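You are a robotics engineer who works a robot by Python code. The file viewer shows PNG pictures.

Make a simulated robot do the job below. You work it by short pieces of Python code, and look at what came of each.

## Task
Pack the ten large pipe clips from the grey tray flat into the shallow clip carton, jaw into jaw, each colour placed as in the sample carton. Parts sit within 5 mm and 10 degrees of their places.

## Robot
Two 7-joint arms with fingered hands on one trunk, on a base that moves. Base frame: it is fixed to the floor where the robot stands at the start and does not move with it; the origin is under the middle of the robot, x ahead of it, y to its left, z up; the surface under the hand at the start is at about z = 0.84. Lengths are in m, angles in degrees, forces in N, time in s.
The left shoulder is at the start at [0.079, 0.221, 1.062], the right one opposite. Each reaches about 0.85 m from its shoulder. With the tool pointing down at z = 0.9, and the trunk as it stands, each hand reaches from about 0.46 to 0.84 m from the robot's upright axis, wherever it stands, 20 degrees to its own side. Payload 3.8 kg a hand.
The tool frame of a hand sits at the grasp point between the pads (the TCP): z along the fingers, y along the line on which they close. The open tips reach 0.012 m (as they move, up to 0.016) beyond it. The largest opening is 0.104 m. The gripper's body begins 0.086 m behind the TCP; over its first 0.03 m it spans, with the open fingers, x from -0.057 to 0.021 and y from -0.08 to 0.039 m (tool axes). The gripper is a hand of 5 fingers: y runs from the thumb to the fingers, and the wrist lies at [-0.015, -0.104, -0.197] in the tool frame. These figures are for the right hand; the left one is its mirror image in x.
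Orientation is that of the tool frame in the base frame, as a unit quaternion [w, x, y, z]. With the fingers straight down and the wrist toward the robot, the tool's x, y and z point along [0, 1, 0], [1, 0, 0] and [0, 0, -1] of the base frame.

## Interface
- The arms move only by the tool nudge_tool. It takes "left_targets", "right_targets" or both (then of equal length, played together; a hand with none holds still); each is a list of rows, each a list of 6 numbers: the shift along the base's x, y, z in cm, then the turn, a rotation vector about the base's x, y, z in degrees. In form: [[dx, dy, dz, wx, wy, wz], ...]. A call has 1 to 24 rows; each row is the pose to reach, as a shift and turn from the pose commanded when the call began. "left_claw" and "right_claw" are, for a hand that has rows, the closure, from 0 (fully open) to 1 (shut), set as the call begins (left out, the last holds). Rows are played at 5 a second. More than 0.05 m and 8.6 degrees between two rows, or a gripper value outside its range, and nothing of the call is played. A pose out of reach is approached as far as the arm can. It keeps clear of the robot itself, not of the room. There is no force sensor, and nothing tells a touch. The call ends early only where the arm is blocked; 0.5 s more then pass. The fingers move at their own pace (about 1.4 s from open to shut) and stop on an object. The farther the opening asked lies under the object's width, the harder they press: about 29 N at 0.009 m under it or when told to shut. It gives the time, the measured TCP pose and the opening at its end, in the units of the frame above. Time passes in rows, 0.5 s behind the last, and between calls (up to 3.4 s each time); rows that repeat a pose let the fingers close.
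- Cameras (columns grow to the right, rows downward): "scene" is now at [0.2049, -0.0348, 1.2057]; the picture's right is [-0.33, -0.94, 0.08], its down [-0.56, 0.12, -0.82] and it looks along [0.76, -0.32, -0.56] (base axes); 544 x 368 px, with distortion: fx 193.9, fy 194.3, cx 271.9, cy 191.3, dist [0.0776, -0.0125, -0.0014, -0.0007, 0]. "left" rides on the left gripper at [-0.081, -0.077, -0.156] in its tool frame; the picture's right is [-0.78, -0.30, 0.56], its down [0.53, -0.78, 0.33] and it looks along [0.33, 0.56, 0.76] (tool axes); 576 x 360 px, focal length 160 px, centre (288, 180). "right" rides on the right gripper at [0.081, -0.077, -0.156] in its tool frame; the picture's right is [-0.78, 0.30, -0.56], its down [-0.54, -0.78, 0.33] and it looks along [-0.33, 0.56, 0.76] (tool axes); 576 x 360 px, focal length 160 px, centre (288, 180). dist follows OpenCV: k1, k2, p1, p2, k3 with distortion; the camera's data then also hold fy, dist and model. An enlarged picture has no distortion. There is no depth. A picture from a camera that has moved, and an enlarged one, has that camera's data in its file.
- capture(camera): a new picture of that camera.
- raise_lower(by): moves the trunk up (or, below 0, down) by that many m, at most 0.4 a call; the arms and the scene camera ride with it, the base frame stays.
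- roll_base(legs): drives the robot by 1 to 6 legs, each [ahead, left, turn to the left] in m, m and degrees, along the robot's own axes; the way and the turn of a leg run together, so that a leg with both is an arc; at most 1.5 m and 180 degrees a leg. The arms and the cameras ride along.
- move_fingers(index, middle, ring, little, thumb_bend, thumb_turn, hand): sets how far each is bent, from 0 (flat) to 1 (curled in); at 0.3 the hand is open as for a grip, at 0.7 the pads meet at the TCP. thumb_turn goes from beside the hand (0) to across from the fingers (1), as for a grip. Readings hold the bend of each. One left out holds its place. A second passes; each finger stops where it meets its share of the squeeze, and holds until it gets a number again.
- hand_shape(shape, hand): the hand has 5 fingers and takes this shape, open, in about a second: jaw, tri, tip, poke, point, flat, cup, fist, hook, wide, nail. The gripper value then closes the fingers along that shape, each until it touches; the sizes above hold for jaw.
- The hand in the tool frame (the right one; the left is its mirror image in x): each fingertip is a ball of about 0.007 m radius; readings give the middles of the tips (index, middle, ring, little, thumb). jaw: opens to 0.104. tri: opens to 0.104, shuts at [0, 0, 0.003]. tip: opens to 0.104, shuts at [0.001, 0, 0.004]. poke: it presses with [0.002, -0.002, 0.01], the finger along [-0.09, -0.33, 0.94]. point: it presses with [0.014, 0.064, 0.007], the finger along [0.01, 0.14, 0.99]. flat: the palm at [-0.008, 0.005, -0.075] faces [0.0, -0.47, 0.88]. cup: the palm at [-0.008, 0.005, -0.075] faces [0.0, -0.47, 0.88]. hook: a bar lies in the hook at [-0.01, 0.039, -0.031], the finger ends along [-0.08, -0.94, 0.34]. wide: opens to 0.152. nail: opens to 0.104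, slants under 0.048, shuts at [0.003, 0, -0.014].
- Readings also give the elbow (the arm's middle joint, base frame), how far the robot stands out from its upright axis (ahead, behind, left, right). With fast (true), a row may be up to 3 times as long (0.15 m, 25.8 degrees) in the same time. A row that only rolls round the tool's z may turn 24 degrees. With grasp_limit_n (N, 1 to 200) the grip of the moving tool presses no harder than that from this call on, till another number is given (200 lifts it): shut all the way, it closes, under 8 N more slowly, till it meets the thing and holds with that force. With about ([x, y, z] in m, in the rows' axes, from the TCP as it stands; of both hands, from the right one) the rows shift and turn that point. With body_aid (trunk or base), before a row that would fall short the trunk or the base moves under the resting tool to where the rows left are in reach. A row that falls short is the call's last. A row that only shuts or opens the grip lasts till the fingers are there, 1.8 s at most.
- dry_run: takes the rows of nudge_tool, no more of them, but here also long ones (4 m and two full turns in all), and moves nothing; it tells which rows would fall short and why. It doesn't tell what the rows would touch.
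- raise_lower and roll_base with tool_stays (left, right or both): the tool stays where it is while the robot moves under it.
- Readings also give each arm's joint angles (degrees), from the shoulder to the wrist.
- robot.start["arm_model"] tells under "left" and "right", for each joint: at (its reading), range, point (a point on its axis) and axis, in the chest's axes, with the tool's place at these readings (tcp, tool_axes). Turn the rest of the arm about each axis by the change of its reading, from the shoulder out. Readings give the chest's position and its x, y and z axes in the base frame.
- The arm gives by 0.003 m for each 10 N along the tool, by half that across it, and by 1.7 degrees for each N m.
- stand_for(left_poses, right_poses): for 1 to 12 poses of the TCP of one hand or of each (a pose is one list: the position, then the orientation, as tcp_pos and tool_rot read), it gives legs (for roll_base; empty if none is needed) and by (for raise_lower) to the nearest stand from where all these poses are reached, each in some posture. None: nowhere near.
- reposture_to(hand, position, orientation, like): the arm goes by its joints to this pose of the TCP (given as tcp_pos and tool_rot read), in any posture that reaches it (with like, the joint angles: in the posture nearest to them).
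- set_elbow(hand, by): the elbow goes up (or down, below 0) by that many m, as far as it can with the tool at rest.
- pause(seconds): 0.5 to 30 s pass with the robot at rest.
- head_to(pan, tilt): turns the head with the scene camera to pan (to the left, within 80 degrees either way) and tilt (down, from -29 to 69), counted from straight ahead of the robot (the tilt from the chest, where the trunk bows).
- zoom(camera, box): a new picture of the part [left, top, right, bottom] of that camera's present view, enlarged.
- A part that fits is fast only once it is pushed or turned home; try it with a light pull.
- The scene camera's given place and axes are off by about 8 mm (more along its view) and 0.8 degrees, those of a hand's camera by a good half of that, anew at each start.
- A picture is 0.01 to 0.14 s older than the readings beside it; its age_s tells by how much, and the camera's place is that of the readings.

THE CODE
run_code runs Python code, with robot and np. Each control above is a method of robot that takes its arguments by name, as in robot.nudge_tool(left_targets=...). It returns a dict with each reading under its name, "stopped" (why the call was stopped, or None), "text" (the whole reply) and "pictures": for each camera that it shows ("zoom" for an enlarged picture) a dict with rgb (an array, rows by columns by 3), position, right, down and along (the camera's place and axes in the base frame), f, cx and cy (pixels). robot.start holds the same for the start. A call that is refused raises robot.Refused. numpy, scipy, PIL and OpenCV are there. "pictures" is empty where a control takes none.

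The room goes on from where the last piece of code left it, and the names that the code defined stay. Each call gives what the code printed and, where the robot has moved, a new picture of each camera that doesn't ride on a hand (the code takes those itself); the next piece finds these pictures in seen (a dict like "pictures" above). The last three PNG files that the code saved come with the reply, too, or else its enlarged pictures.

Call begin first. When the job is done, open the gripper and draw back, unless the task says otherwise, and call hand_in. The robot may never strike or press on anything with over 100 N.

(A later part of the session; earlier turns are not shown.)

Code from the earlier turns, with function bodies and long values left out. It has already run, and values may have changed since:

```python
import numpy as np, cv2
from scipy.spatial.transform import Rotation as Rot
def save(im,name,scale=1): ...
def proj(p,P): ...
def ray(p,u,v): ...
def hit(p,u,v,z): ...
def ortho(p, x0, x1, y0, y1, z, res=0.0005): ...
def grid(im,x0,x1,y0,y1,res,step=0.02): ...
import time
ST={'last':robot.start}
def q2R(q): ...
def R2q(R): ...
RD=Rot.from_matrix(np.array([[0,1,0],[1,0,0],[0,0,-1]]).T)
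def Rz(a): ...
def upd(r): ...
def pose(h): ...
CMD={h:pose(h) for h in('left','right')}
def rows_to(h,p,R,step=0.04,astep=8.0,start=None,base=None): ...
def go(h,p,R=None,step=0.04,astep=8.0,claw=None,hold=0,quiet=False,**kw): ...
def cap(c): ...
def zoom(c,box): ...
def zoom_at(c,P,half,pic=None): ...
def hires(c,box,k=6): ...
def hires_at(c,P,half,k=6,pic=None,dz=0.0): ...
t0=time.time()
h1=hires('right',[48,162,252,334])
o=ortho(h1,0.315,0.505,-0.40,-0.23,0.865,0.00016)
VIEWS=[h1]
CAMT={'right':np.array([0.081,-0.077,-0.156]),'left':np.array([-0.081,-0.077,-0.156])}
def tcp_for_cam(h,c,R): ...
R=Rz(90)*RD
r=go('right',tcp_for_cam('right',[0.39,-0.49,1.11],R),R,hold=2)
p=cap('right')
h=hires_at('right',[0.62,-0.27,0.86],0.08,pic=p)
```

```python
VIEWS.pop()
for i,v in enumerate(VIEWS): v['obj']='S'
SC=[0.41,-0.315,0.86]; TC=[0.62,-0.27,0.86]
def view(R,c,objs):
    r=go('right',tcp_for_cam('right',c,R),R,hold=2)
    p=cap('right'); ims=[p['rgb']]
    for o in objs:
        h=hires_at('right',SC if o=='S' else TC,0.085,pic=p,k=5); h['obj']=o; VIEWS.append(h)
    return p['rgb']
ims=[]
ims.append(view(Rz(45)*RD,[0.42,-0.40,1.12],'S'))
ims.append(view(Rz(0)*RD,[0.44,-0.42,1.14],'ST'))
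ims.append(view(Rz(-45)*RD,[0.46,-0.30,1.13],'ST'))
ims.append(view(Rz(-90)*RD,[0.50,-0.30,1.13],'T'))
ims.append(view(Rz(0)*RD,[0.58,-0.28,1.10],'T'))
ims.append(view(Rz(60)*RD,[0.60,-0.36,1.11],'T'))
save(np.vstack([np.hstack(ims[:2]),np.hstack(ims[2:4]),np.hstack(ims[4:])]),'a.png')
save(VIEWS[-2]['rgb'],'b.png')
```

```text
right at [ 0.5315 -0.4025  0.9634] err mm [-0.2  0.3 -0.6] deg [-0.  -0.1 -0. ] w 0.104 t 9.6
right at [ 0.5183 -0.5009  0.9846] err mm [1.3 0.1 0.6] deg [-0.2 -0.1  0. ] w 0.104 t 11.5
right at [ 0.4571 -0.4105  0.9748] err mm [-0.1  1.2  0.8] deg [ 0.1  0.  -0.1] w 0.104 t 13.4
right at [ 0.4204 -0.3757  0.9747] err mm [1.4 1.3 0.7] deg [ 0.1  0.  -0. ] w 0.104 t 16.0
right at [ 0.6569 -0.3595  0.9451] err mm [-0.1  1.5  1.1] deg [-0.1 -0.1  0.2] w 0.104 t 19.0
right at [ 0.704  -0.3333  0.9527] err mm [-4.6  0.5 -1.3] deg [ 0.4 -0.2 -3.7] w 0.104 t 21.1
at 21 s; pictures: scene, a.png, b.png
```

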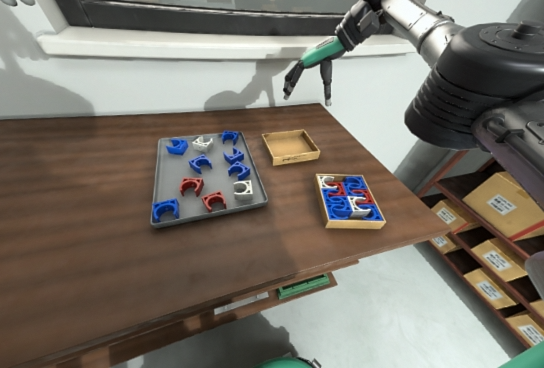

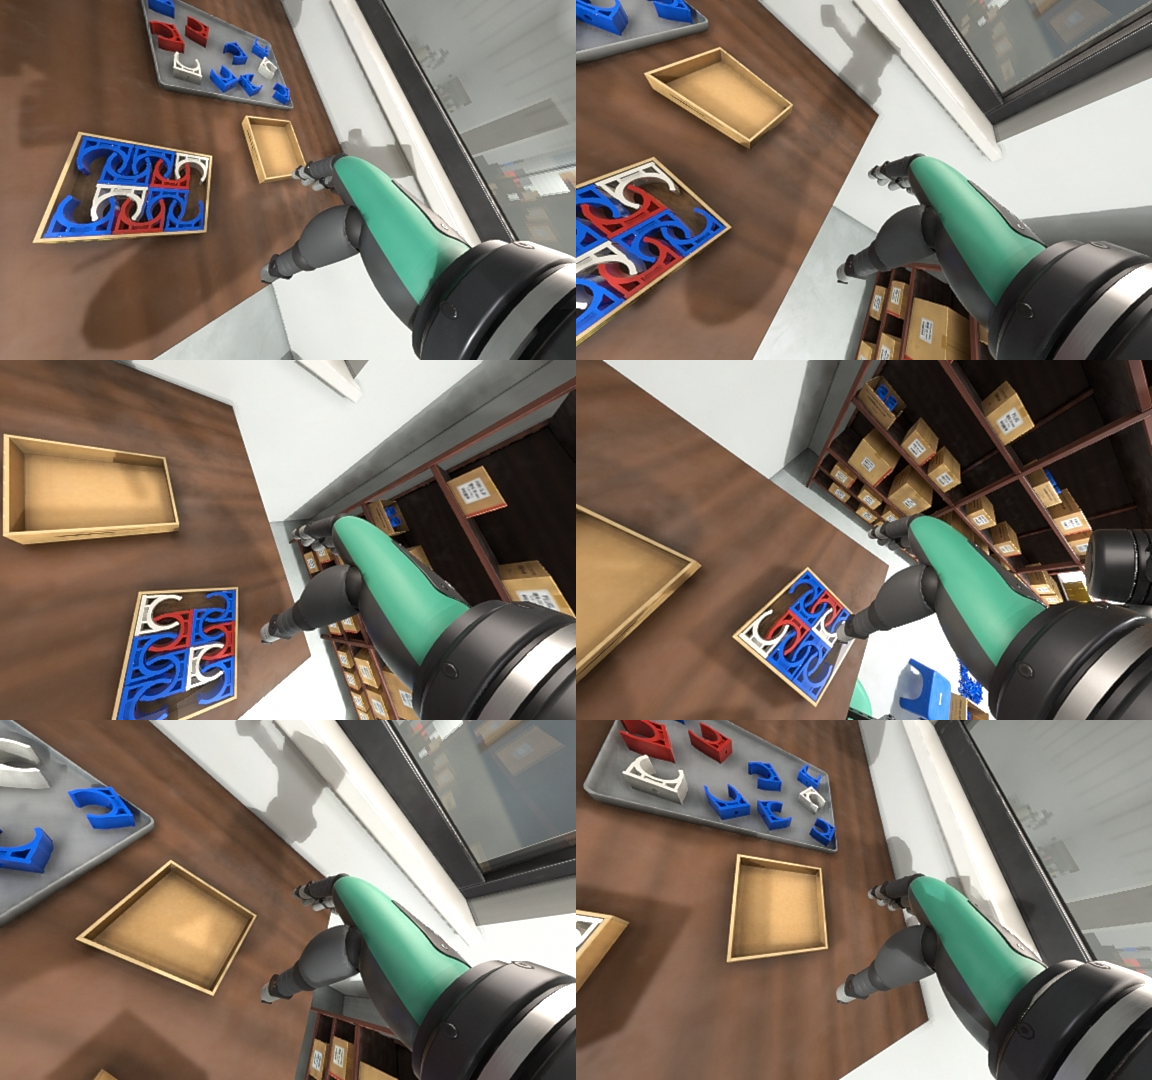

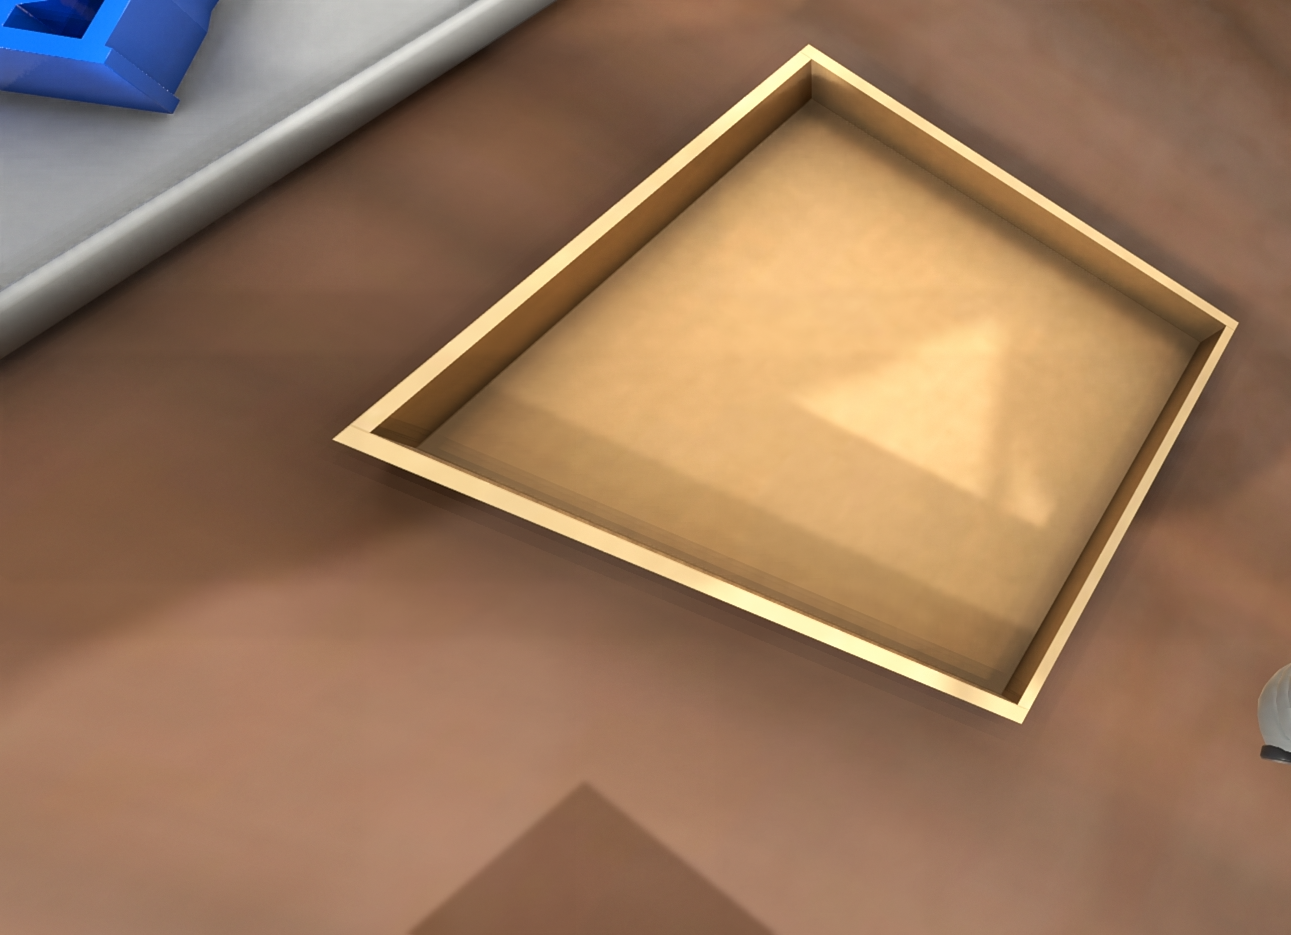

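```python
print(ST['last']['text'])
from scipy.optimize import least_squares
from scipy.ndimage import map_coordinates, gaussian_filter
CAL={'right':np.zeros(6),'left':np.zeros(6),'scene':np.zeros(6)}
def camR(p):
    M=np.stack([p['right'],p['down'],p['along']],1); U,_,Vt=np.linalg.svd(M); return U@Vt
def corr(p,d,w=None):
    M=camR(p); q=dict(p); pos=p['position']+M@d[:3]; M=M@Rot.from_rotvec(d[3:]).as_matrix()
    if w is not None:
        pos=pos+w[:3]; M=Rot.from_rotvec(w[3:]).as_matrix()@M
    q.update(position=pos,right=M[:,0],down=M[:,1],along=M[:,2]); return q
def cal(p,c=None): return corr(p,CAL[c or p['cam']])
def rim_model(L,W,t,n=30):
    # returns pts, outward-from-rim normals (dark side); x = long side
    P=[];N=[]
    for (a,b,s) in((L/2,W/2,1),(L/2-t,W/2-t,-1)):
        u=np.linspace(-0.93,0.93,n)
        for sg in(1,-1):
            P+=[[a*k,sg*b,0] for k in u]; N+=[[0,sg*s,0]]*n
            P+=[[sg*a,b*k,0] for k in u]; N+=[[sg*s,0,0]]*n
    return np.array(P),np.array(N,float)
def place(P,x,y,z,a):
    return P@Rz(a).as_matrix().T+np.array([x,y,z])
def lum(p):
    if 'lum' not in p: p['lum']=gaussian_filter(p['rgb'].astype(np.float32)@np.array([.3,.5,.2],np.float32),0.8)
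    return p['lum']
def img_normals(p,P,N,up=np.array([0,0,1.])):
    T=np.cross(up,N); uv=proj(p,P); t=proj(p,P+T*1e-4)-uv; t/=np.linalg.norm(t,axis=1,keepdims=True)
    n=np.stack([t[:,1],-t[:,0]],1); s=np.sign(((proj(p,P+N*1e-4)-uv)*n).sum(1)); return uv,n*s[:,None]
def samp(I,uv): return map_coordinates(I,[uv[...,1],uv[...,0]],order=1,mode='nearest')
def inside(p,uv,m=6):
    H,W=p['rgb'].shape[:2]; return (uv[...,0]>m)&(uv[...,1]>m)&(uv[...,0]<W-m)&(uv[...,1]<H-m)
def find_edges(p,I,P,N,w,thr=6,up=np.array([0,0,1.])):
    uv,n=img_normals(p,P,N,up); s=np.arange(-w-1,w+1.01,0.5)
    pr=samp(I,uv[:,None]+n[:,None]*s[None,:,None]); g=pr[:,:-4]-pr[:,4:]; s2=s[2:-2]
    sc=g*np.exp(-0.5*(s2/w)**2); i=sc.argmax(1).clip(1,len(s2)-2); k=np.arange(len(P))
    a,b,c=g[k,i-1],g[k,i],g[k,i+1]; d=np.clip(0.5*(a-c)/np.minimum(a-2*b+c,-1e-6),-1,1)*0.5
    ok=(b>thr)&inside(p,uv,w+2)&(i>1)&(i<len(s2)-2)
    return uv+n*(s2[i]+d)[:,None],n,ok
def coarse(p,I,P,N,rng=0.012,st=0.001,angs=(0,),c=None,d=2.0):
    best=(-1e9,)
    c=P.mean(0) if c is None else c
    g=np.arange(-rng,rng+1e-9,st); D=np.array([[a,b,0] for a in g for b in g])
    for a in angs:
        M=Rz(a).as_matrix(); Pa=(P-c)@M.T+c; uv,n=img_normals(p,Pa,N@M.T)
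        U=proj(p,Pa[None]+D[:,None]); s=(np.clip(samp(I,U-n*d)-samp(I,U+n*d),-40,40)*inside(p,U)).mean(1)
        j=s.argmax()
        if s[j]>best[0]: best=(s[j],D[j],a)
    return best
for v in VIEWS:
    pass
print([(v['obj'],v['rgb'].shape) for v in VIEWS])
ims=[]
for v in VIEWS:
    c=SC if v['obj']=='S' else TC
    ims.append(ortho(v,c[0]-0.1,c[0]+0.1,c[1]-0.1,c[1]+0.1,0.865,0.0007)[:285,:285])
while len(ims)%4: ims.append(ims[0]*0)
save(np.vstack([np.hstack(ims[i:i+4]) for i in range(0,len(ims),4)]),'a.png')
```

```text
clock: 21.1
left_tcp_pos: [0.5433, 0.1184, 1.1374]
left_tool_rot: [0.0, 0.707, 0.707, 0.0]
left_grip_width: 0.1039
left_shape: jaw
left_bend: [0.3, 0.3, 0.3, 0.3, 0.3, 0.97]
left_fingertips: [[-0.0052, 0.0577, 0.003], [0.0111, 0.0586, 0.0041], [0.0284, 0.0602, -0.0004], [0.0428, 0.0561, -0.0195], [0.0, -0.0587, 0.0022]]
left_joint angles: [107.6, 29.8, -47.3, 96.5, 61.8, -114.8, 49.4]
left_elbow: [0.341, 0.3481, 1.1049]
right_tcp_pos: [0.704, -0.3333, 0.9527]
right_tool_rot: [0.001, 0.29, 0.957, 0.004]
right_grip_width: 0.104
right_shape: jaw
right_bend: [0.3, 0.3, 0.3, 0.3, 0.3, 0.97]
right_fingertips: [[0.0054, 0.0577, 0.0028], [-0.011, 0.0585, 0.0044], [-0.0277, 0.0589, -0.0001], [-0.0431, 0.0566, -0.0183], [0.0002, -0.0593, 0.0022]]
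right_joint angles: [112.9, 26.1, -97.6, 12.5, 130.3, -84.1, -69.7]
right_elbow: [0.3475, -0.323, 1.1059]
right hand out of reach, approached as far as the arm can: row 8 (row 8: the arm is stretched; short by 0.005 m and 4.0 degrees)
right joints allow a turn about the tool's z of: [0.0, 0.0]
trunk travel left (down, up): [-0.154, 0.302]
robot x, y, heading: [0.0027, -0.0023, -0.1]
stands out: [0.782, 0.316, 0.426, 0.489]
chest position: [0.0391, 0.0, 1.0753]
chest axes: [[0.9713, 0.0, -0.2378], [0.0001, 1.0, 0.0005], [0.2378, -0.0005, 0.9713]]
head pan, tilt: [-19.7, 35.0]
[('S', (1032, 1224, 3)), ('S', (720, 780, 3)), ('S', (865, 1056, 3)), ('S', (1130, 920, 3)), ('T', (635, 1036, 3)), ('S', (785, 931, 3)), ('T', (760, 1026, 3)), ('T', (1200, 880, 3)), ('T', (935, 1291, 3)), ('T', (740, 816, 3))]
at 21 s; pictures: a.png
```

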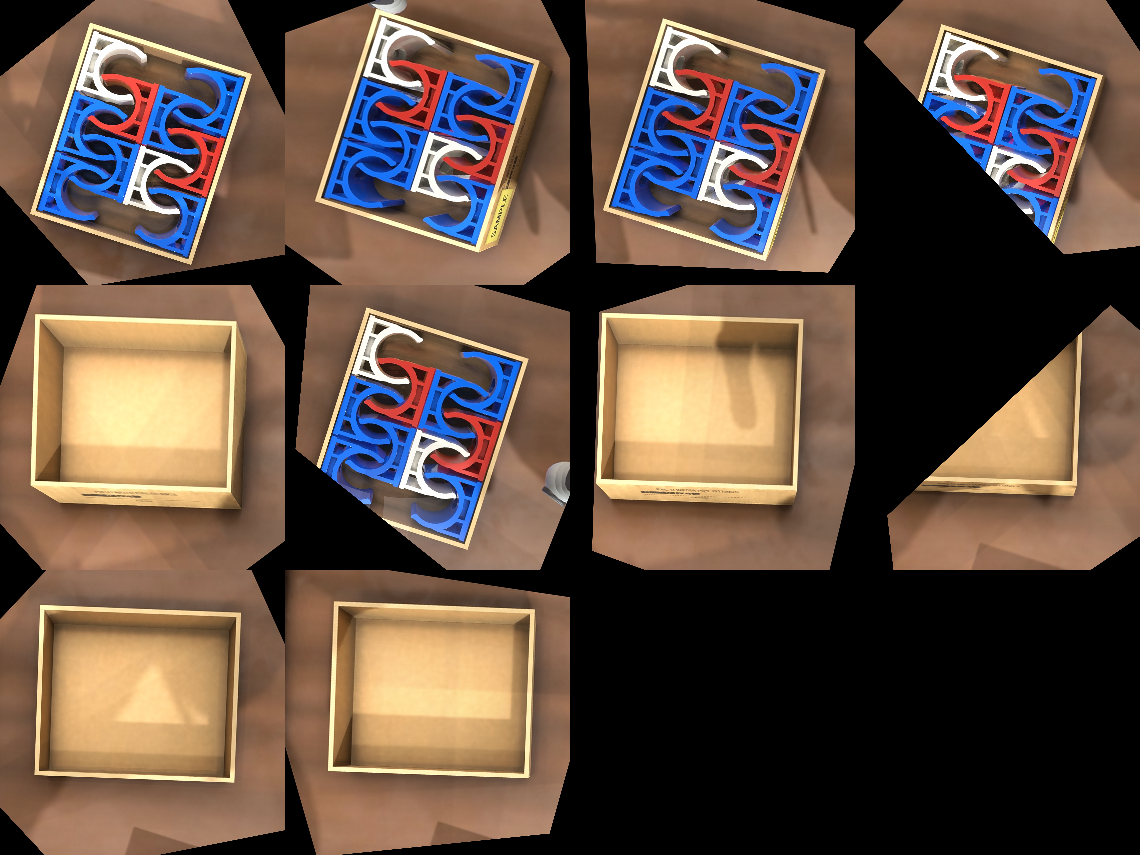

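```python
def xf(P,q):  # q: x,y,z,rx,ry,yaw(rad)
    return P@(Rot.from_rotvec([q[3],q[4],0])*Rot.from_rotvec([0,0,q[5]])).as_matrix().T+q[:3]
def xfR(q): return (Rot.from_rotvec([q[3],q[4],0])*Rot.from_rotvec([0,0,q[5]])).as_matrix()
init={'S':[0.41,-0.315,0.865,0,0,np.radians(-17.5)],'T':[0.632,-0.268,0.865,0,0,np.radians(88)]}
P0,N0=rim_model(0.140,0.118,0.003)
for v in VIEWS:
    q=np.array(init[v['obj']]); I=lum(v); Ib=gaussian_filter(I,1.5)
    s,D,a=coarse(v,Ib,xf(P0,q),N0@xfR(q).T,0.016,0.001,(-2,-1,0,1,2),d=3); q[:3]+=D; q[5]+=np.radians(a)
    q0=q.copy()
    for w in(7,5,4,3):
        E,n,ok=find_edges(v,I,xf(P0,q),N0@xfR(q).T,w)
        f=lambda x:np.r_[((proj(v,xf(P0[ok],x))-E[ok])*n[ok]).sum(1),(x[3:5])*100,(x[2]-0.865)*100]
        r=least_squares(f,q,loss='cauchy',f_scale=max(0.7,w/4),x_scale=[1e-3]*3+[1e-2]*3); q=r.x
    v['E'],v['n'],v['ok'],v['q']=E,n,ok,q
    print(v['obj'],round(s,1),ok.sum(),q[:3].round(4),np.degrees(q[3:]).round(2),np.median(abs(r.fun)).round(2))
def bundle(x,full=False):
    d=x[:6]; L,W,t=x[6:9]; out=[]
    for i,v in enumerate(VIEWS):
        o=x[9:13] if v['obj']=='S' else x[13:17]
        P,_=rim_model(L+(x[17] if v['obj']=='T' else 0),W+(x[18] if v['obj']=='T' else 0),t)
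        w=x[19+6*i:25+6*i]; c=corr(v,d,w); ok=v['ok']
        out.append(((proj(c,xf(P[ok],np.array([o[0],o[1],o[2],0,0,o[3]])))-v['E'][ok])*v['n'][ok]).sum(1)/1.0)
    pri=np.r_[(x[19:].reshape(-1,6)/np.array([5e-4]*3+[1.5e-3]*3)).ravel(),d[:3]/0.005,d[3:]/0.01,(x[11]-x[15])/1e-4]
    if full: return out
    r=np.concatenate(out); r=np.sign(r)*np.sqrt(np.log1p(r*r/0.5)*0.5)
    return np.r_[r,pri]
x0=np.r_[np.zeros(6),0.140,0.118,0.003,0.41,-0.315,0.865,np.radians(-17.5),0.632,-0.268,0.865,np.radians(88),0,0,np.zeros(6*len(VIEWS))]
r=least_squares(bundle,x0,x_scale=1e-3); XB=r.x
print('mount',XB[:3]*1000,np.degrees(XB[3:6])); print('dims',XB[6:9],XB[17:19]); print('S',XB[9:12],np.degrees(XB[12]),'T',XB[13:16],np.degrees(XB[16]))
print((XB[19:].reshape(-1,6)*[1000,1000,1000,57.3,57.3,57.3]).round(2)); print([np.median(abs(o)).round(2) for o in bundle(XB,True)])
C=np.linalg.inv(r.jac.T@r.jac); print('sd',(np.sqrt(np.diag(C))[:19]*1000).round(2))
```

```text
S 39.0 240 [ 0.4096 -0.3132  0.8656] [  0.18   0.   -17.58] 0.41
S 33.9 240 [ 0.4185 -0.3157  0.8667] [  0.65  -0.09 -17.63] 0.31
S 36.5 240 [ 0.4122 -0.3162  0.8662] [  0.62  -0.77 -17.65] 0.33
S 22.8 136 [ 0.408  -0.3122  0.8716] [ -3.83   0.31 -17.62] 0.17
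T 37.4 240 [ 0.6363 -0.2638  0.8665] [-0.2  -0.72 87.83] 0.29
S 33.5 201 [ 0.4098 -0.307   0.8663] [ -0.45  -0.76 -17.6 ] 0.33
T 35.7 240 [ 0.6376 -0.2605  0.8666] [-0.5  -0.61 87.78] 0.31
T 16.8 98 [ 0.6394 -0.2564  0.8712] [-4.900e-01 -1.000e-02  8.791e+01] 0.07
T 39.1 240 [ 0.6332 -0.2659  0.8657] [-8.000e-02 -1.130e+00  8.782e+01] 0.39
T 39.7 240 [ 0.6361 -0.2724  0.8657] [ 7.000e-02 -2.800e-01  8.786e+01] 0.3
mount [ 1.89897314 -8.16873744  5.74578448] [-0.42718365 -0.25058946 -0.1242967 ]
dims [0.13707237 0.11593444 0.00306757] [-0.0002126  -0.00011829]
S [ 0.4172789  -0.31171477  0.87019404] -17.64573652184045 T [ 0.63970735 -0.26626201  0.8701849 ] 87.82123990780319
[[ 0.16  0.39  0.2   0.05 -0.02 -0.01]
 [ 0.01 -0.42  0.29  0.04 -0.03  0.01]
 [-0.07  0.04 -0.16 -0.04  0.04 -0.02]
 [-0.03 -0.02  0.31  0.03  0.01 -0.03]
 [-0.12  0.09  0.1   0.04  0.05 -0.03]
 [-0.06  0.01 -0.87 -0.   -0.04  0.05]
 [-0.09  0.07 -0.99  0.    0.01  0.03]
 [ 0.09 -0.17  0.15 -0.02 -0.02 -0.03]
 [-0.21 -0.66  0.37 -0.08  0.08  0.02]
 [ 0.33  0.67  0.6   0.03 -0.09  0.  ]]
[np.float64(0.12), np.float64(0.13), np.float64(0.11), np.float64(0.07), np.float64(0.11), np.float64(0.08), np.float64(0.11), np.float64(0.14), np.float64(0.08), np.float64(0.11)]
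sd [2.79 1.69 3.8  1.56 1.16 2.01 0.36 0.3  0.01 0.38 0.38 5.05 2.62 0.45
 0.44 5.05 2.6  0.19 0.16]
at 21 s; pictures: none, as the robot has not moved
```

```python
CAL['right']=XB[:6].copy()
CMD['right']=pose('right')
def go(h,p,R=None,step=0.04,astep=8.0,claw=None,hold=0,quiet=False,**kw):
    R=CMD[h][1] if R is None else R
    p=np.array(p,float)
    while True:
        rows=rows_to(h,p,R,step,astep); n=len(rows); rows+= [rows[-1]]*hold
        part=rows[:24]
        a={h+'_targets':[[float(x) for x in r] for r in part]}
        if claw is not None: a[h+'_claw']=float(claw)
        r=upd(robot.nudge_tool(**a,**kw))
        l=np.array(part[-1]); CMD[h]=(CMD[h][0]+l[:3]/100,Rot.from_rotvec(np.radians(l[3:]))*CMD[h][1])
        bad=[s for s in r['text'].split('\n') if 'out of reach' in s or 'blocked' in s or 'short' in s]
        if r['stopped'] or bad:
            print('STOPPED',r['stopped'],bad); CMD[h]=pose(h); r['bad']=True; break
        if n<=24: break
    pm,Rm=pose(h)
    if not quiet: print(h,'at',pm.round(4),'err mm',((pm-p)*1000).round(1),'deg',np.degrees((Rm*R.inv()).as_rotvec()).round(1),'w',r[h+'_grip_width'],'t',r['clock'])
    return r
def Rx(a): return Rot.from_euler('x',a,degrees=True)
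def Ry(a): return Rot.from_euler('y',a,degrees=True)
def reach_ok(h,p,R):
    t=robot.dry_run(**{h+'_targets':rows_to(h,p,R,0.1,20)})['text']; return t.startswith('every row is in reach'),t
go('right',[0.58,-0.33,1.0],RD)
cands=[(Ry(-35)*RD,[0.52,-0.27,1.06],'T'),(Ry(25)*RD,[0.50,-0.30,1.13],'S'),(Rx(35)*RD,[0.56,-0.36,1.16],'T'),(Rx(-25)*RD,[0.42,-0.22,1.10],'S'),(Rx(30)*Ry(15)*RD,[0.42,-0.36,1.18],'S'),(RD,[0.42,-0.25,1.25],'ST')]
ims=[]
for R,c,o in cands:
    p=tcp_for_cam('right',c,R); ok,t=reach_ok('right',p,R); print(p.round(3),ok,t[:100] if not ok else '')
    if ok and p[2]>0.94: ims.append(view(R,c,o))
while len(ims)%2: ims.append(ims[0]*0)
save(np.vstack([np.hstack(ims[i:i+2]) for i in range(0,len(ims),2)]),'a.png')
```

```text
right at [ 0.58   -0.33    1.0006] err mm [0.  0.  0.6] deg [ 0.1  0.2 -0.2] w 0.104 t 23.4
[ 0.673 -0.351  0.976] True 
right at [ 0.6731 -0.3517  0.9772] err mm [ 0.5 -0.7  0.8] deg [0.1 0.3 0.1] w 0.1041 t 25.3
[ 0.504 -0.381  0.956] True 
right at [ 0.5033 -0.3806  0.956 ] err mm [-0.6  0.4 -0.1] deg [-0.1  0.4 -0.1] w 0.1041 t 27.3
[ 0.637 -0.337  0.986] True 
right at [ 0.6362 -0.3377  0.9871] err mm [-0.8 -0.8  1.3] deg [0.2 0.6 0.3] w 0.1041 t 29.1
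[ 0.497 -0.359  0.993] True 
right at [ 0.4965 -0.36    0.9945] err mm [-0.5 -0.7  1.7] deg [ 0.   0.5 -0.2] w 0.1041 t 31.6
[ 0.454 -0.345  0.992] True 
right at [ 0.4543 -0.3461  0.9928] err mm [ 0.3 -1.3  1.1] deg [0.1 0.2 0.2] w 0.1041 t 33.6
[ 0.497 -0.331  1.094] True 
right at [ 0.4947 -0.3312  1.0952] err mm [-2.3 -0.2  1.2] deg [0.2 0.6 0. ] w 0.1041 t 35.5
at 35 s; pictures: scene, a.png
```

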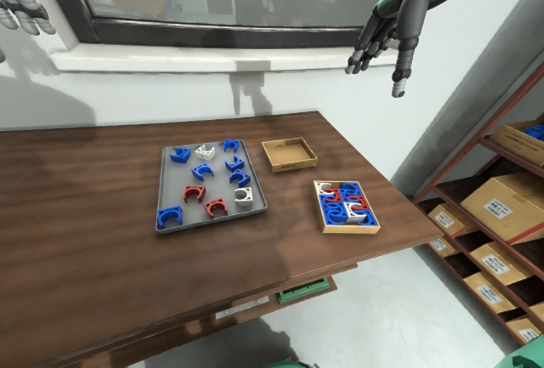

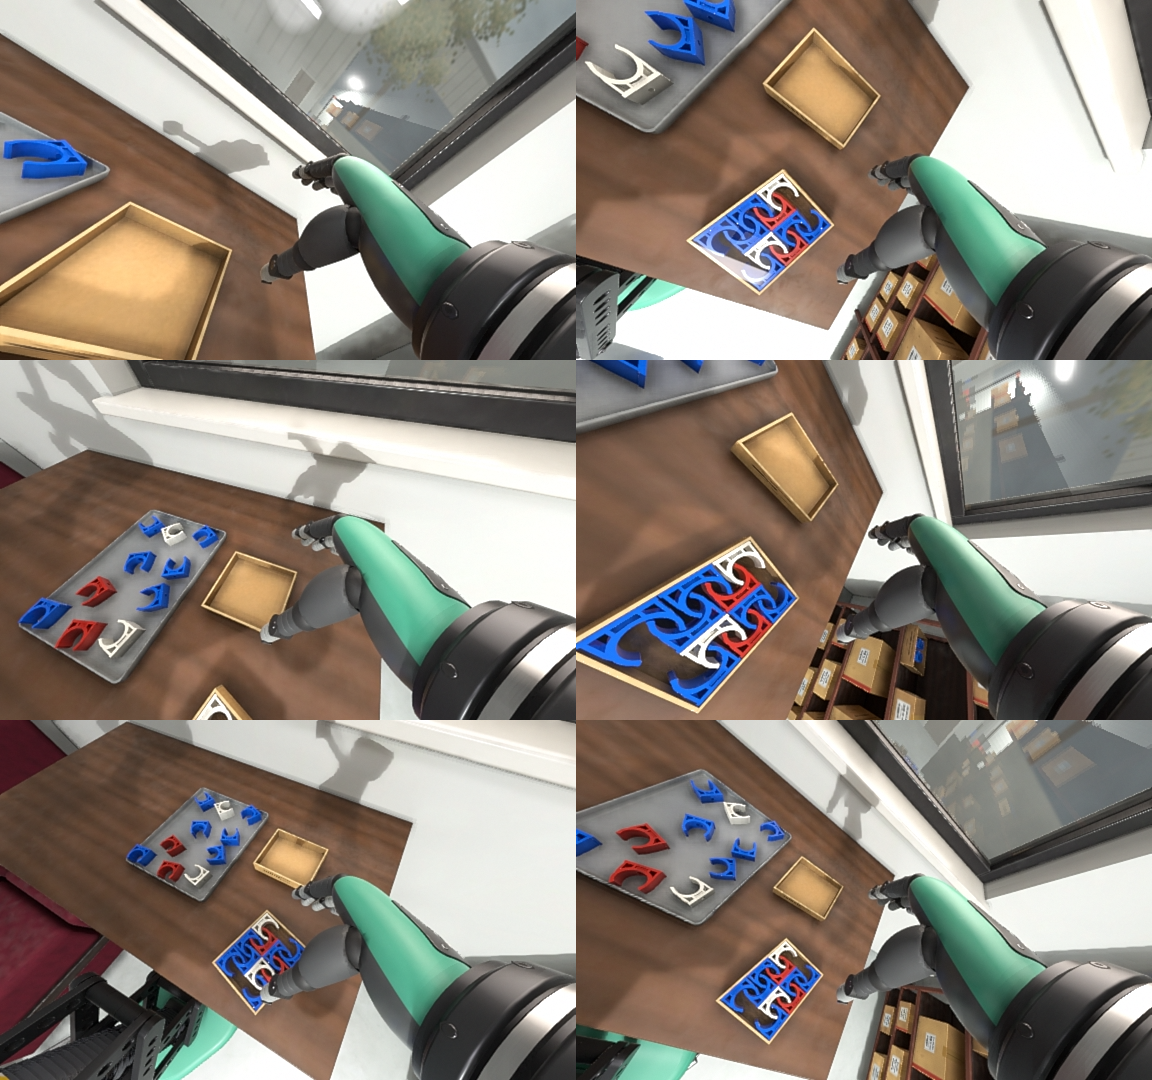

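```python
P0,N0=rim_model(*XB[6:9])
for v in VIEWS:
    o=XB[9:13] if v['obj']=='S' else XB[13:17]
    q=np.array([o[0],o[1],o[2],0,0,o[3]]); I=lum(v); c=cal(v)
    s,D,a=coarse(c,gaussian_filter(I,1.0),xf(P0,q),N0@xfR(q).T,0.008,0.0005,(0,),d=2); q[:3]+=D
    for w in(5,4,3):
        E,n,ok=find_edges(c,I,xf(P0,q),N0@xfR(q).T,w)
        f=lambda x:np.r_[((proj(c,xf(P0[ok],x))-E[ok])*n[ok]).sum(1),(x[3:5])*100,(x[2]-o[2])*100]
        r=least_squares(f,q,loss='cauchy',f_scale=max(0.7,w/4),x_scale=[1e-3]*3+[1e-2]*3); q=r.x
    ok[ok]=abs(r.fun[:ok.sum()])<1.5
    v['E'],v['n'],v['ok'],v['q']=E,n,ok,q
    print(v['obj'],round(s,1),ok.sum(),q[:3].round(4),np.degrees(q[3:]).round(2),np.median(abs(r.fun)).round(2))
x0=np.r_[XB[:19],np.zeros(6*len(VIEWS))]
r=least_squares(bundle,x0,x_scale=1e-3); XB=r.x
print('mount',XB[:3]*1000,np.degrees(XB[3:6])); print('dims',XB[6:9],XB[17:19]); print('S',XB[9:12],np.degrees(XB[12]),'T',XB[13:16],np.degrees(XB[16]))
print((XB[19:].reshape(-1,6)*[1000,1000,1000,57.3,57.3,57.3]).round(2)); print([float(np.median(abs(o)).round(2)) for o in bundle(XB,True)])
C=np.linalg.inv(r.jac.T@r.jac); print('sd',(np.sqrt(np.diag(C))[:19]*1000).round(2))
CAL['right']=XB[:6].copy()
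```

```text
S 40.0 240 [ 0.417  -0.3123  0.87  ] [ -0.05   0.02 -17.64] 0.11
S 39.8 240 [ 0.4172 -0.3115  0.8698] [ -0.07   0.02 -17.66] 0.12
S 40.0 240 [ 0.4175 -0.3116  0.8704] [  0.03  -0.09 -17.63] 0.11
S 22.8 137 [ 0.4173 -0.3118  0.8697] [ -0.06  -0.07 -17.61] 0.06
T 38.0 239 [ 0.6402 -0.2662  0.8697] [-5.000e-02 -9.000e-02  8.785e+01] 0.12
S 33.4 201 [ 0.4171 -0.3117  0.8711] [  0.07   0.05 -17.7 ] 0.06
T 37.5 239 [ 0.6401 -0.2664  0.8709] [-5.000e-02 -2.000e-02  8.778e+01] 0.07
T 16.6 102 [ 0.6409 -0.2662  0.8657] [-2.000e-02  2.000e-02  8.785e+01] 0.05
T 40.0 240 [ 0.6403 -0.2653  0.8695] [ 6.000e-02 -2.200e-01  8.779e+01] 0.07
T 39.8 240 [ 0.6391 -0.2669  0.8691] [-1.000e-02  8.000e-02  8.782e+01] 0.08
T 25.0 204 [ 0.6374 -0.2665  0.8688] [ 6.000e-02 -6.000e-02  8.785e+01] 0.1
S 39.7 240 [ 0.4185 -0.3115  0.8689] [  0.04   0.14 -17.64] 0.08
T 35.3 214 [ 0.6397 -0.2688  0.8685] [-4.000e-02 -1.400e-01  8.779e+01] 0.11
S 38.8 235 [ 0.4177 -0.3111  0.8699] [  0.06   0.09 -17.67] 0.1
S 30.7 186 [ 0.4178 -0.314   0.8682] [  0.08  -0.07 -17.6 ] 0.1
S 40.0 240 [ 0.4179 -0.3097  0.8696] [ -0.17   0.1  -17.57] 0.14
T 40.0 240 [ 0.6409 -0.2641  0.8692] [ 9.000e-02 -8.000e-02  8.792e+01] 0.11
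mount [-0.64762883 -6.81084533  8.75795281] [-0.46040344 -0.17932315 -0.10196434]
dims [0.13693749 0.11583009 0.00307005] [-1.75123024e-04 -5.76881416e-05]
S [ 0.41727519 -0.3117427   0.86602364] -17.688088144736493 T [ 0.6396919  -0.26629148  0.86601436] 87.77348180622164
[[ 0.23  0.3  -0.05  0.07 -0.02  0.01]
 [ 0.   -0.13  0.03  0.03  0.    0.02]
 [-0.07  0.03 -0.38 -0.02  0.05 -0.01]
 [-0.09  0.03  0.24  0.03  0.02 -0.02]
 [-0.11  0.23  0.04  0.06  0.06 -0.03]
 [-0.12 -0.07 -1.15 -0.01 -0.05  0.07]
 [-0.15  0.1  -1.15  0.02 -0.02  0.04]
 [ 0.08 -0.11  0.16 -0.01 -0.02 -0.02]
 [-0.19 -0.67  0.21 -0.07  0.07  0.03]
 [ 0.35  0.72  0.45  0.03 -0.08  0.01]
 [ 0.18  0.16  0.22 -0.02 -0.01  0.01]
 [ 0.28 -0.18  0.59 -0.01 -0.05 -0.01]
 [ 0.19  0.26  0.22  0.04 -0.02  0.01]
 [-0.31  0.81 -0.21  0.05  0.02  0.01]
 [ 0.39  0.21  0.79  0.05 -0.04 -0.05]
 [-0.32 -1.   -0.09 -0.14  0.03 -0.03]
 [-0.34 -0.68  0.09 -0.12  0.04 -0.1 ]]
[0.09, 0.13, 0.13, 0.06, 0.1, 0.08, 0.1, 0.15, 0.06, 0.11, 0.07, 0.08, 0.12, 0.13, 0.09, 0.16, 0.11]
sd [0.38 0.31 0.45 0.9  0.76 1.11 0.22 0.19 0.01 0.3  0.28 0.61 1.42 0.34
 0.33 0.61 1.43 0.14 0.12]
at 35 s; pictures: none, as the robot has not moved
```

```python
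def vcal(i): return corr(VIEWS[i],XB[:6],XB[19+6*i:25+6*i])
def ortho_f(p,c,a,hx,hy,res,R=None):
    # frame centred c, yaw a(deg): image right = +x', up = +y'
    xs=np.arange(-hx,hx,res); ys=np.arange(hy,-hy,-res); X,Y=np.meshgrid(xs,ys)
    M=Rz(a).as_matrix() if R is None else R
    P=np.stack([X,Y,0*X],-1)@M.T+np.array(c); uv=proj(p,P).astype(np.float32)
    return cv2.remap(p['rgb'],uv[...,0],uv[...,1],cv2.INTER_CUBIC)
def gridf(im,hx,hy,res,st=0.005):
    im=im.copy(); ov=im.copy()
    for x in np.arange(-np.floor(hx/st)*st,hx,st):
        c=int(round((x+hx)/res)); cv2.line(ov,(c,0),(c,im.shape[0]),(0,255,0),1); cv2.putText(im,'%d'%round(x*1000),(c+2,12),0,0.4,(0,0,0),1)
    for y in np.arange(-np.floor(hy/st)*st,hy,st):
        r=int(round((hy-y)/res)); cv2.line(ov,(0,r),(im.shape[1],r),(0,255,0),1); cv2.putText(im,'%d'%round(y*1000),(2,r-2),0,0.4,(0,0,0),1)
    return (im*0.7+ov*0.3).astype(np.uint8)
SP=XB[9:12].copy(); SA=np.degrees(XB[12]); TP=XB[13:16].copy(); TA=np.degrees(XB[16])
# compare heights with two opposite views
outs=[]
for z in(0.861,0.863,0.865):
    a=ortho_f(vcal(0),[SP[0],SP[1],z],SA-90,0.06,0.07,0.0003); b=ortho_f(vcal(1),[SP[0],SP[1],z],SA-90,0.06,0.07,0.0003)
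    outs.append((a*0.5+b*0.5).astype(np.uint8))
save(np.hstack(outs),'a.png')
c=place(np.array([[-0.043,-0.031,0]]),SP[0],SP[1],0.863,SA)[0]
save(gridf(ortho_f(vcal(0),c,SA+90,0.03,0.03,0.00006),0.03,0.03,0.00006),'b.png')
c=place(np.array([[-0.0215,-0.024,0]]),SP[0],SP[1],0.863,SA)[0]
save(gridf(ortho_f(vcal(0),c,SA-90,0.03,0.03,0.00006),0.03,0.03,0.00006),'c.png')
```

```text
at 35 s; pictures: a.png, b.png, c.png
```

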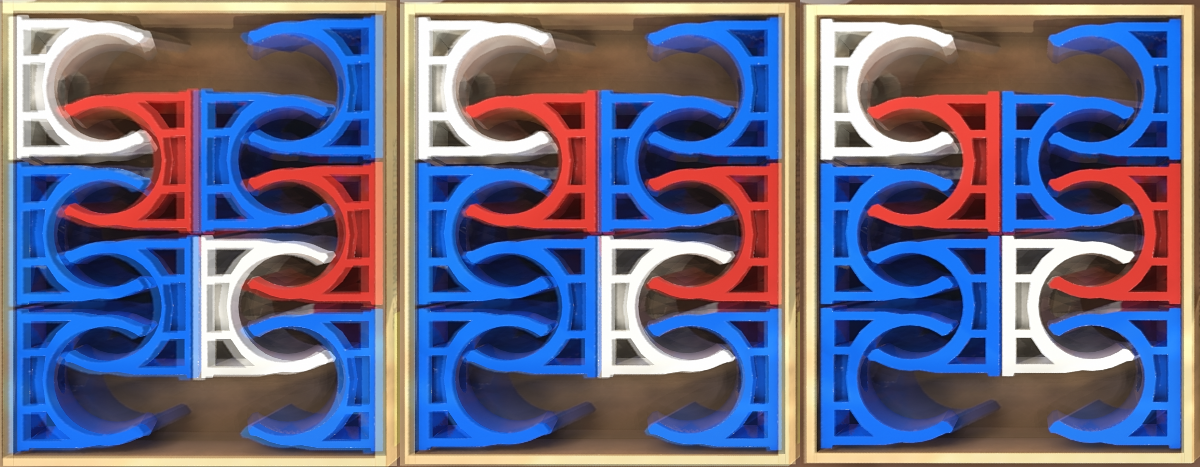

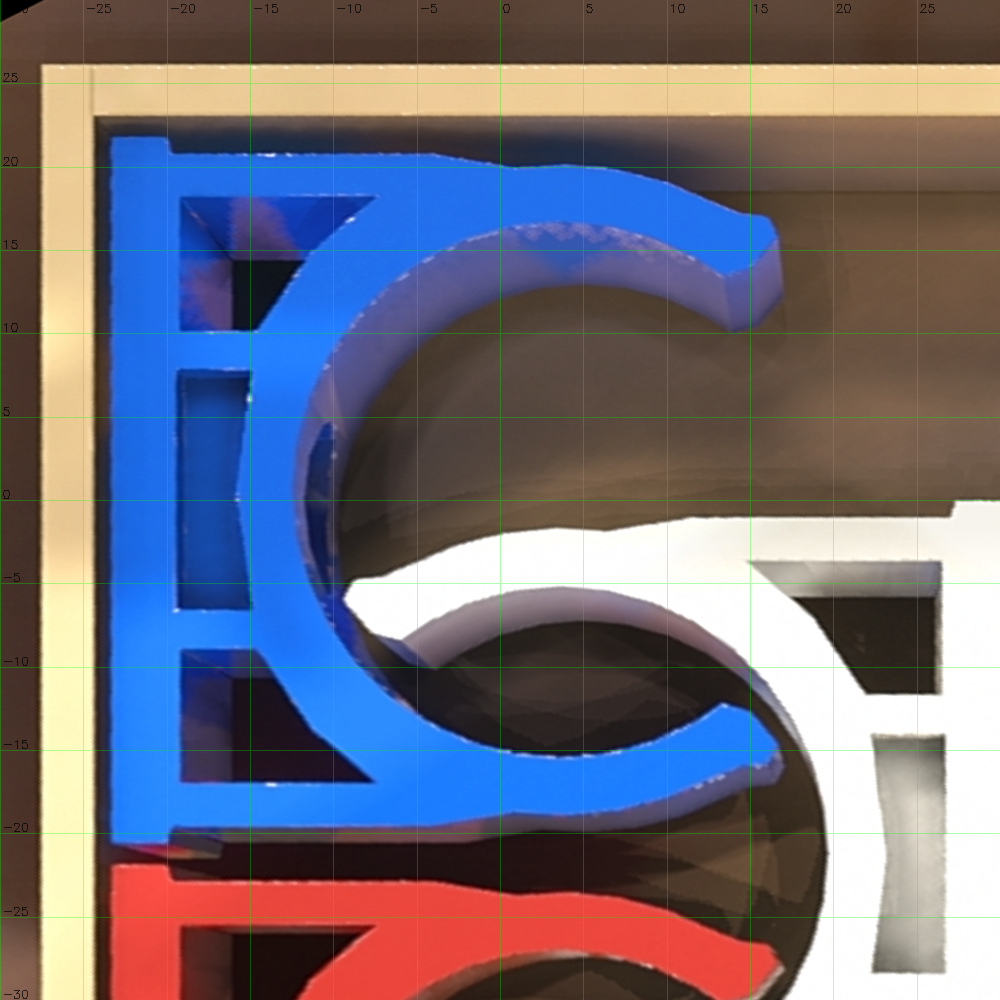

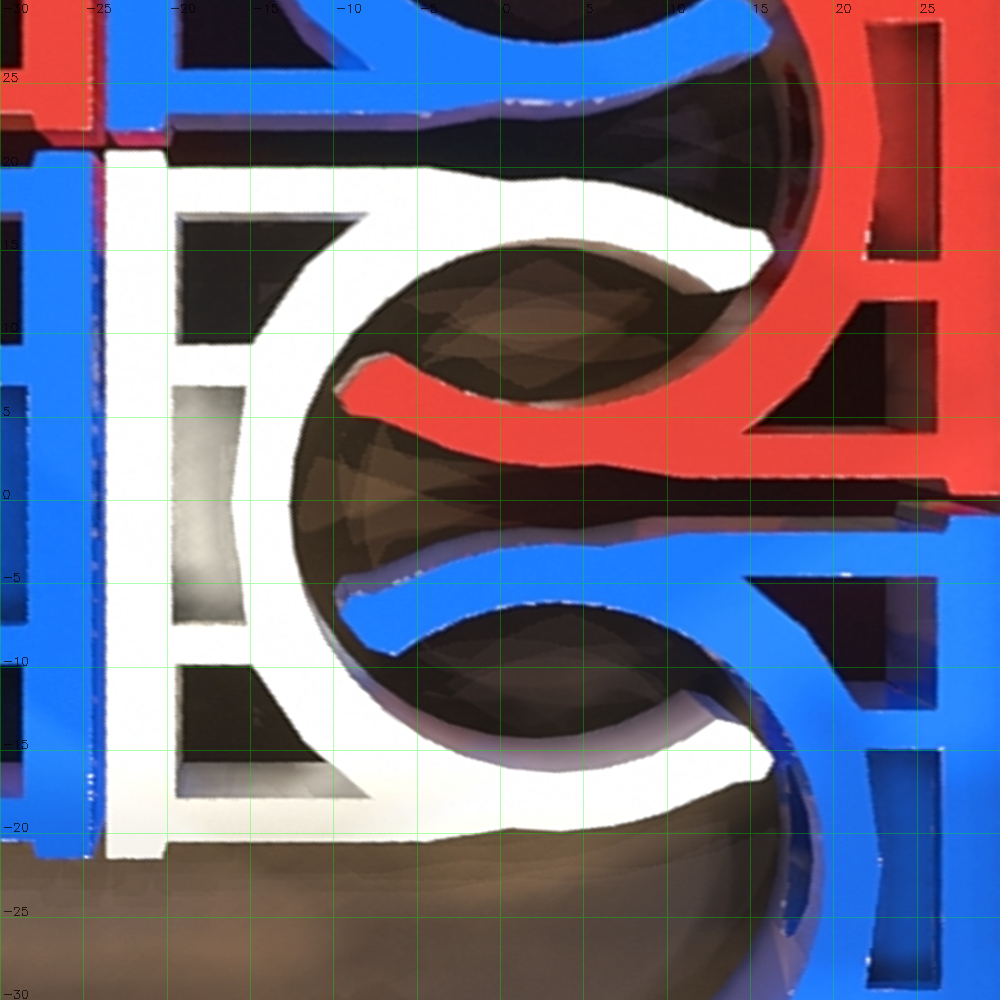

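```python
def arc(r,a0,a1,n): 
    t=np.radians(np.linspace(a0,a1,n)); return [[r*np.cos(a),r*np.sin(a)] for a in t]
half=[[-26.8,0],[-26.8,21.0],[-23.3,21.0],[-23.2,20.1],[-7.8,20.1],[-2.8,19.35]]+arc(19.45,90,59.5,5)+[[12.1,16.3],[12.9,15.15],[11.6,13.6]]+arc(15.9,52,180,17)
half=np.array(half)
OUT=np.vstack([half[:-1],(half*[1,-1])[::-1][:-1]])/1000   # clockwise
win=np.array([[-22.6,9.55],[-18.1,9.55],[-14.9,14.2],[-11.0,17.45],[-22.6,17.45]])/1000
pock=np.array([[-22.9,-7.05],[-18.5,-7.05],[-19.3,0],[-18.5,7.05],[-22.9,7.05]])/1000
POLYS=[OUT,win,(win*[1,-1])[::-1],pock]
def poly_samples(polys,ds=0.0012,m=0.0005):
    P=[];N=[];K=[]
    for k,pl in enumerate(polys):
        for i in range(len(pl)):
            a,b=pl[i],pl[(i+1)%len(pl)]; L=np.linalg.norm(b-a)
            if L<0.0012: continue
            t=(b-a)/L; nn=max(1,int(L/ds))
            for s in (np.linspace(m,L-m,nn) if nn>1 else [L/2]):
                P.append([*(a+t*s),0]); N.append([-t[1],t[0],0]); K.append(k)
    return np.array(P),np.array(N),np.array(K)
CP,CN,CK=poly_samples(POLYS)
def rgbf(p):
    if 'rgbf' not in p: p['rgbf']=cv2.GaussianBlur(p['rgb'].astype(np.float32),(0,0),0.8)
    return p['rgbf']
def samp3(I,uv):
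    sh=uv.shape[:-1]; u=uv.reshape(-1,2).astype(np.float32); out=np.empty((len(u),3),np.float32)
    for c in range(3): out[:,c]=map_coordinates(I[...,c],[u[:,1],u[:,0]],order=1,mode='nearest')
    return out.reshape(*sh,3)
def clip_edges(p,q,w,col=None,thr=10):
    M=xfR(q); P=xf(CP,q); N=CN@M.T; I=rgbf(p)
    uv,n=img_normals(p,P,N,M[:,2])
    ins=samp3(I,proj(p,P-N*0.0011)); c=np.median(ins,0) if col is None else col
    s=np.arange(-w-1,w+1.01,0.5); pr=samp3(I,uv[:,None]+n[:,None]*s[None,:,None])
    D=np.linalg.norm(pr-c,axis=-1); Dc=np.minimum(D,130); g=Dc[:,4:]-Dc[:,:-4]; s2=s[2:-2]
    sc=g*np.exp(-0.5*(s2/w)**2)*np.exp(-0.5*(D[:,:-4]/70)**2); i=sc.argmax(1).clip(1,len(s2)-2); k=np.arange(len(P))
    G=np.linalg.norm(pr[:,4:]-pr[:,:-4],axis=-1)
    for _ in range(2):
        i=np.clip(i+(G[k,i+1]>G[k,i])*1-((G[k,i-1]>G[k,i])&(G[k,i+1]<=G[k,i]))*1,1,len(s2)-2)
    a,b,cc=G[k,i-1],G[k,i],G[k,i+1]; d=np.clip(0.5*(a-cc)/np.minimum(a-2*b+cc,-1e-6),-1,1)*0.5
    ok=(sc.max(1)>thr)&inside(p,uv,w+2)&(i>1)&(i<len(s2)-2)
    return uv+n*(s2[i]+d)[:,None],n,ok
def fit_clip(pics,q,free=(0,1,5),ws=(6,4,3,2.5),prior=None):
    q=np.array(q,float); free=list(free); q0=q.copy()
    for w in ws:
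        obs=[clip_edges(p,q,w) for p in pics]
        def f(x):
            qq=q.copy(); qq[free]=x
            out=[((proj(p,xf(CP[ok],qq))-E[ok])*n[ok]).sum(1) for p,(E,n,ok) in zip(pics,obs)]
            if prior is not None: out.append(((qq-q0)/prior)[free]*0.3)
            return np.concatenate(out)
        r=least_squares(f,q[free],loss='cauchy',f_scale=max(0.5,w/5),x_scale=np.array([1e-3]*3+[3e-2]*3)[free]); q[free]=r.x
    return q,dict(n=int((abs(r.fun)<1).sum()),med=round(float(np.median(abs(r.fun))),2),obs=obs)
def draw(p,qs,im=None,col=(0,255,0)):
    im=p['rgb'].copy() if im is None else im
    for q in qs:
        for pl in POLYS:
            uv=proj(p,xf(np.c_[pl,np.zeros(len(pl))],q)); cv2.polylines(im,[(uv*16).astype(np.int32)],True,col,1,cv2.LINE_AA,4)
    return im
# sample frame: u = long axis (+x-ish), v = +y-ish (away from the print)
slots={}
for i,u in enumerate((-0.043,0,0.043)):
    slots['F%d'%i]=(u,0.0272,-90); slots['P%d'%i]=(u,-0.0272,90)
for i,u in enumerate((-0.0215,0.0215)):
    slots['f%d'%i]=(u,0.0272,90); slots['p%d'%i]=(u,-0.0272,-90)
pics=[vcal(i) for i in(0,1,2,11,13)]
for p in pics: p.pop('rgbf',None)
SQ={}
for k,(u,v_,a) in slots.items():
    c=place(np.array([[u,v_,0]]),SP[0],SP[1],0.865,SA)[0]
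    q,inf=fit_clip(pics,[*c,0,0,np.radians(SA+a)],free=(0,1,2,5),ws=(4,3,2.5)); SQ[k]=q
    loc=Rz(-SA).apply(q[:3]-SP)*1000
    print(k,loc.round(2),round(np.degrees(q[5])-SA,2),inf['n'],len(CP)*5,inf['med'],np.median(samp3(rgbf(pics[0]),proj(pics[0],xf(CP-CN*0.001,q))),0))
save(draw(pics[0],SQ.values()),'a.png')
```

```text
F0 [-43.39  27.28  -1.38] -90.0 996 1045 0.23 [ 32.537453 122.42155  254.41695 ]
P0 [-43.43 -27.3   -1.41] 90.06 962 1045 0.19 [ 33.54889 113.87433 240.59663]
F1 [ 2.000e-02  2.728e+01 -1.380e+00] -90.01 1032 1045 0.17 [ 38.078526 139.95752  254.54199 ]
P1 [ -0.   -27.28  -1.44] 90.02 1037 1045 0.17 [240.97656   69.106026  58.67976 ]
F2 [43.43 27.29 -1.37] -89.99 1021 1045 0.17 [254.55562 254.53123 254.53288]
P2 [ 43.42 -27.27  -1.43] 89.99 1022 1045 0.16 [ 20.925316 128.05078  254.53305 ]
f0 [-21.69  27.22  -1.37] 90.01 1030 1045 0.18 [ 29.117182 126.344604 254.43709 ]
p0 [-21.7  -27.19  -1.4 ] -90.02 1037 1045 0.15 [254.57979 254.5347  254.5241 ]
f1 [21.72 27.21 -1.4 ] 89.99 1030 1045 0.14 [254.2748   79.5927   68.30707]
p1 [ 21.72 -27.17  -1.41] -89.98 1021 1045 0.16 [ 29.791826 129.22542  254.39122 ]
at 35 s; pictures: a.png
```

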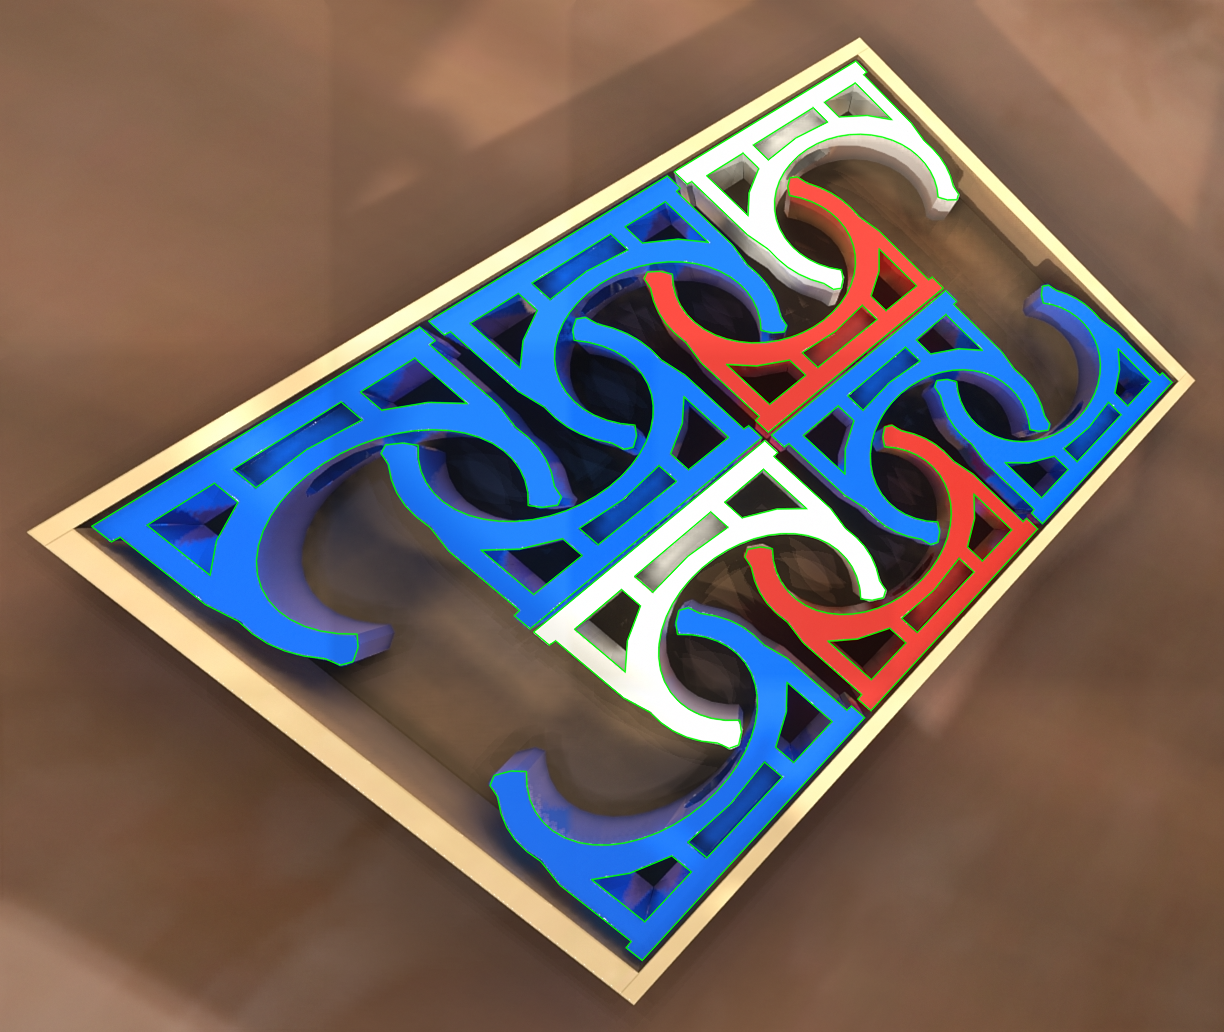

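```python
TA=np.degrees(XB[16])-180
SLOT={}
for i,u in enumerate((-0.0434,0,0.0434)):
    SLOT['F%d'%i]=(u,0.02728,-90); SLOT['P%d'%i]=(u,-0.02728,90)
for i,u in enumerate((-0.0217,0.0217)):
    SLOT['f%d'%i]=(u,0.0272,90); SLOT['p%d'%i]=(u,-0.0272,-90)
COL=dict(F0='b',F1='b',F2='w',f0='b',f1='r',p0='w',p1='b',P0='b',P1='r',P2='b')
go('left',[0.47,0.36,1.10],RD)
R=Rz(20)*RD
go('right',tcp_for_cam('right',[0.52,-0.06,1.16],R),R,hold=2)
p=cap('right'); save(p['rgb'],'a.png',1.5)
ht=cal(hires_at('right',[0.59,-0.03,0.862],(0.16,0.125),k=5,pic=p)); print(ht['rgb'].shape)
o=ortho(ht,0.42,0.76,-0.17,0.11,0.8645,0.0003); save(grid(o,0.42,0.76,-0.17,0.11,0.0003,0.02),'b.png')
```

```text
left at [0.4696 0.3604 1.0984] err mm [-0.4  0.4 -1.6] deg [-0.1  0.1  0. ] w 0.1039 t 37.3
right at [ 0.6206 -0.1097  1.0041] err mm [0.5 0.1 0.1] deg [-0.3  0.4  0.1] w 0.1041 t 40.0
(1235, 1486, 3)
at 40 s; pictures: scene, a.png, b.png
```

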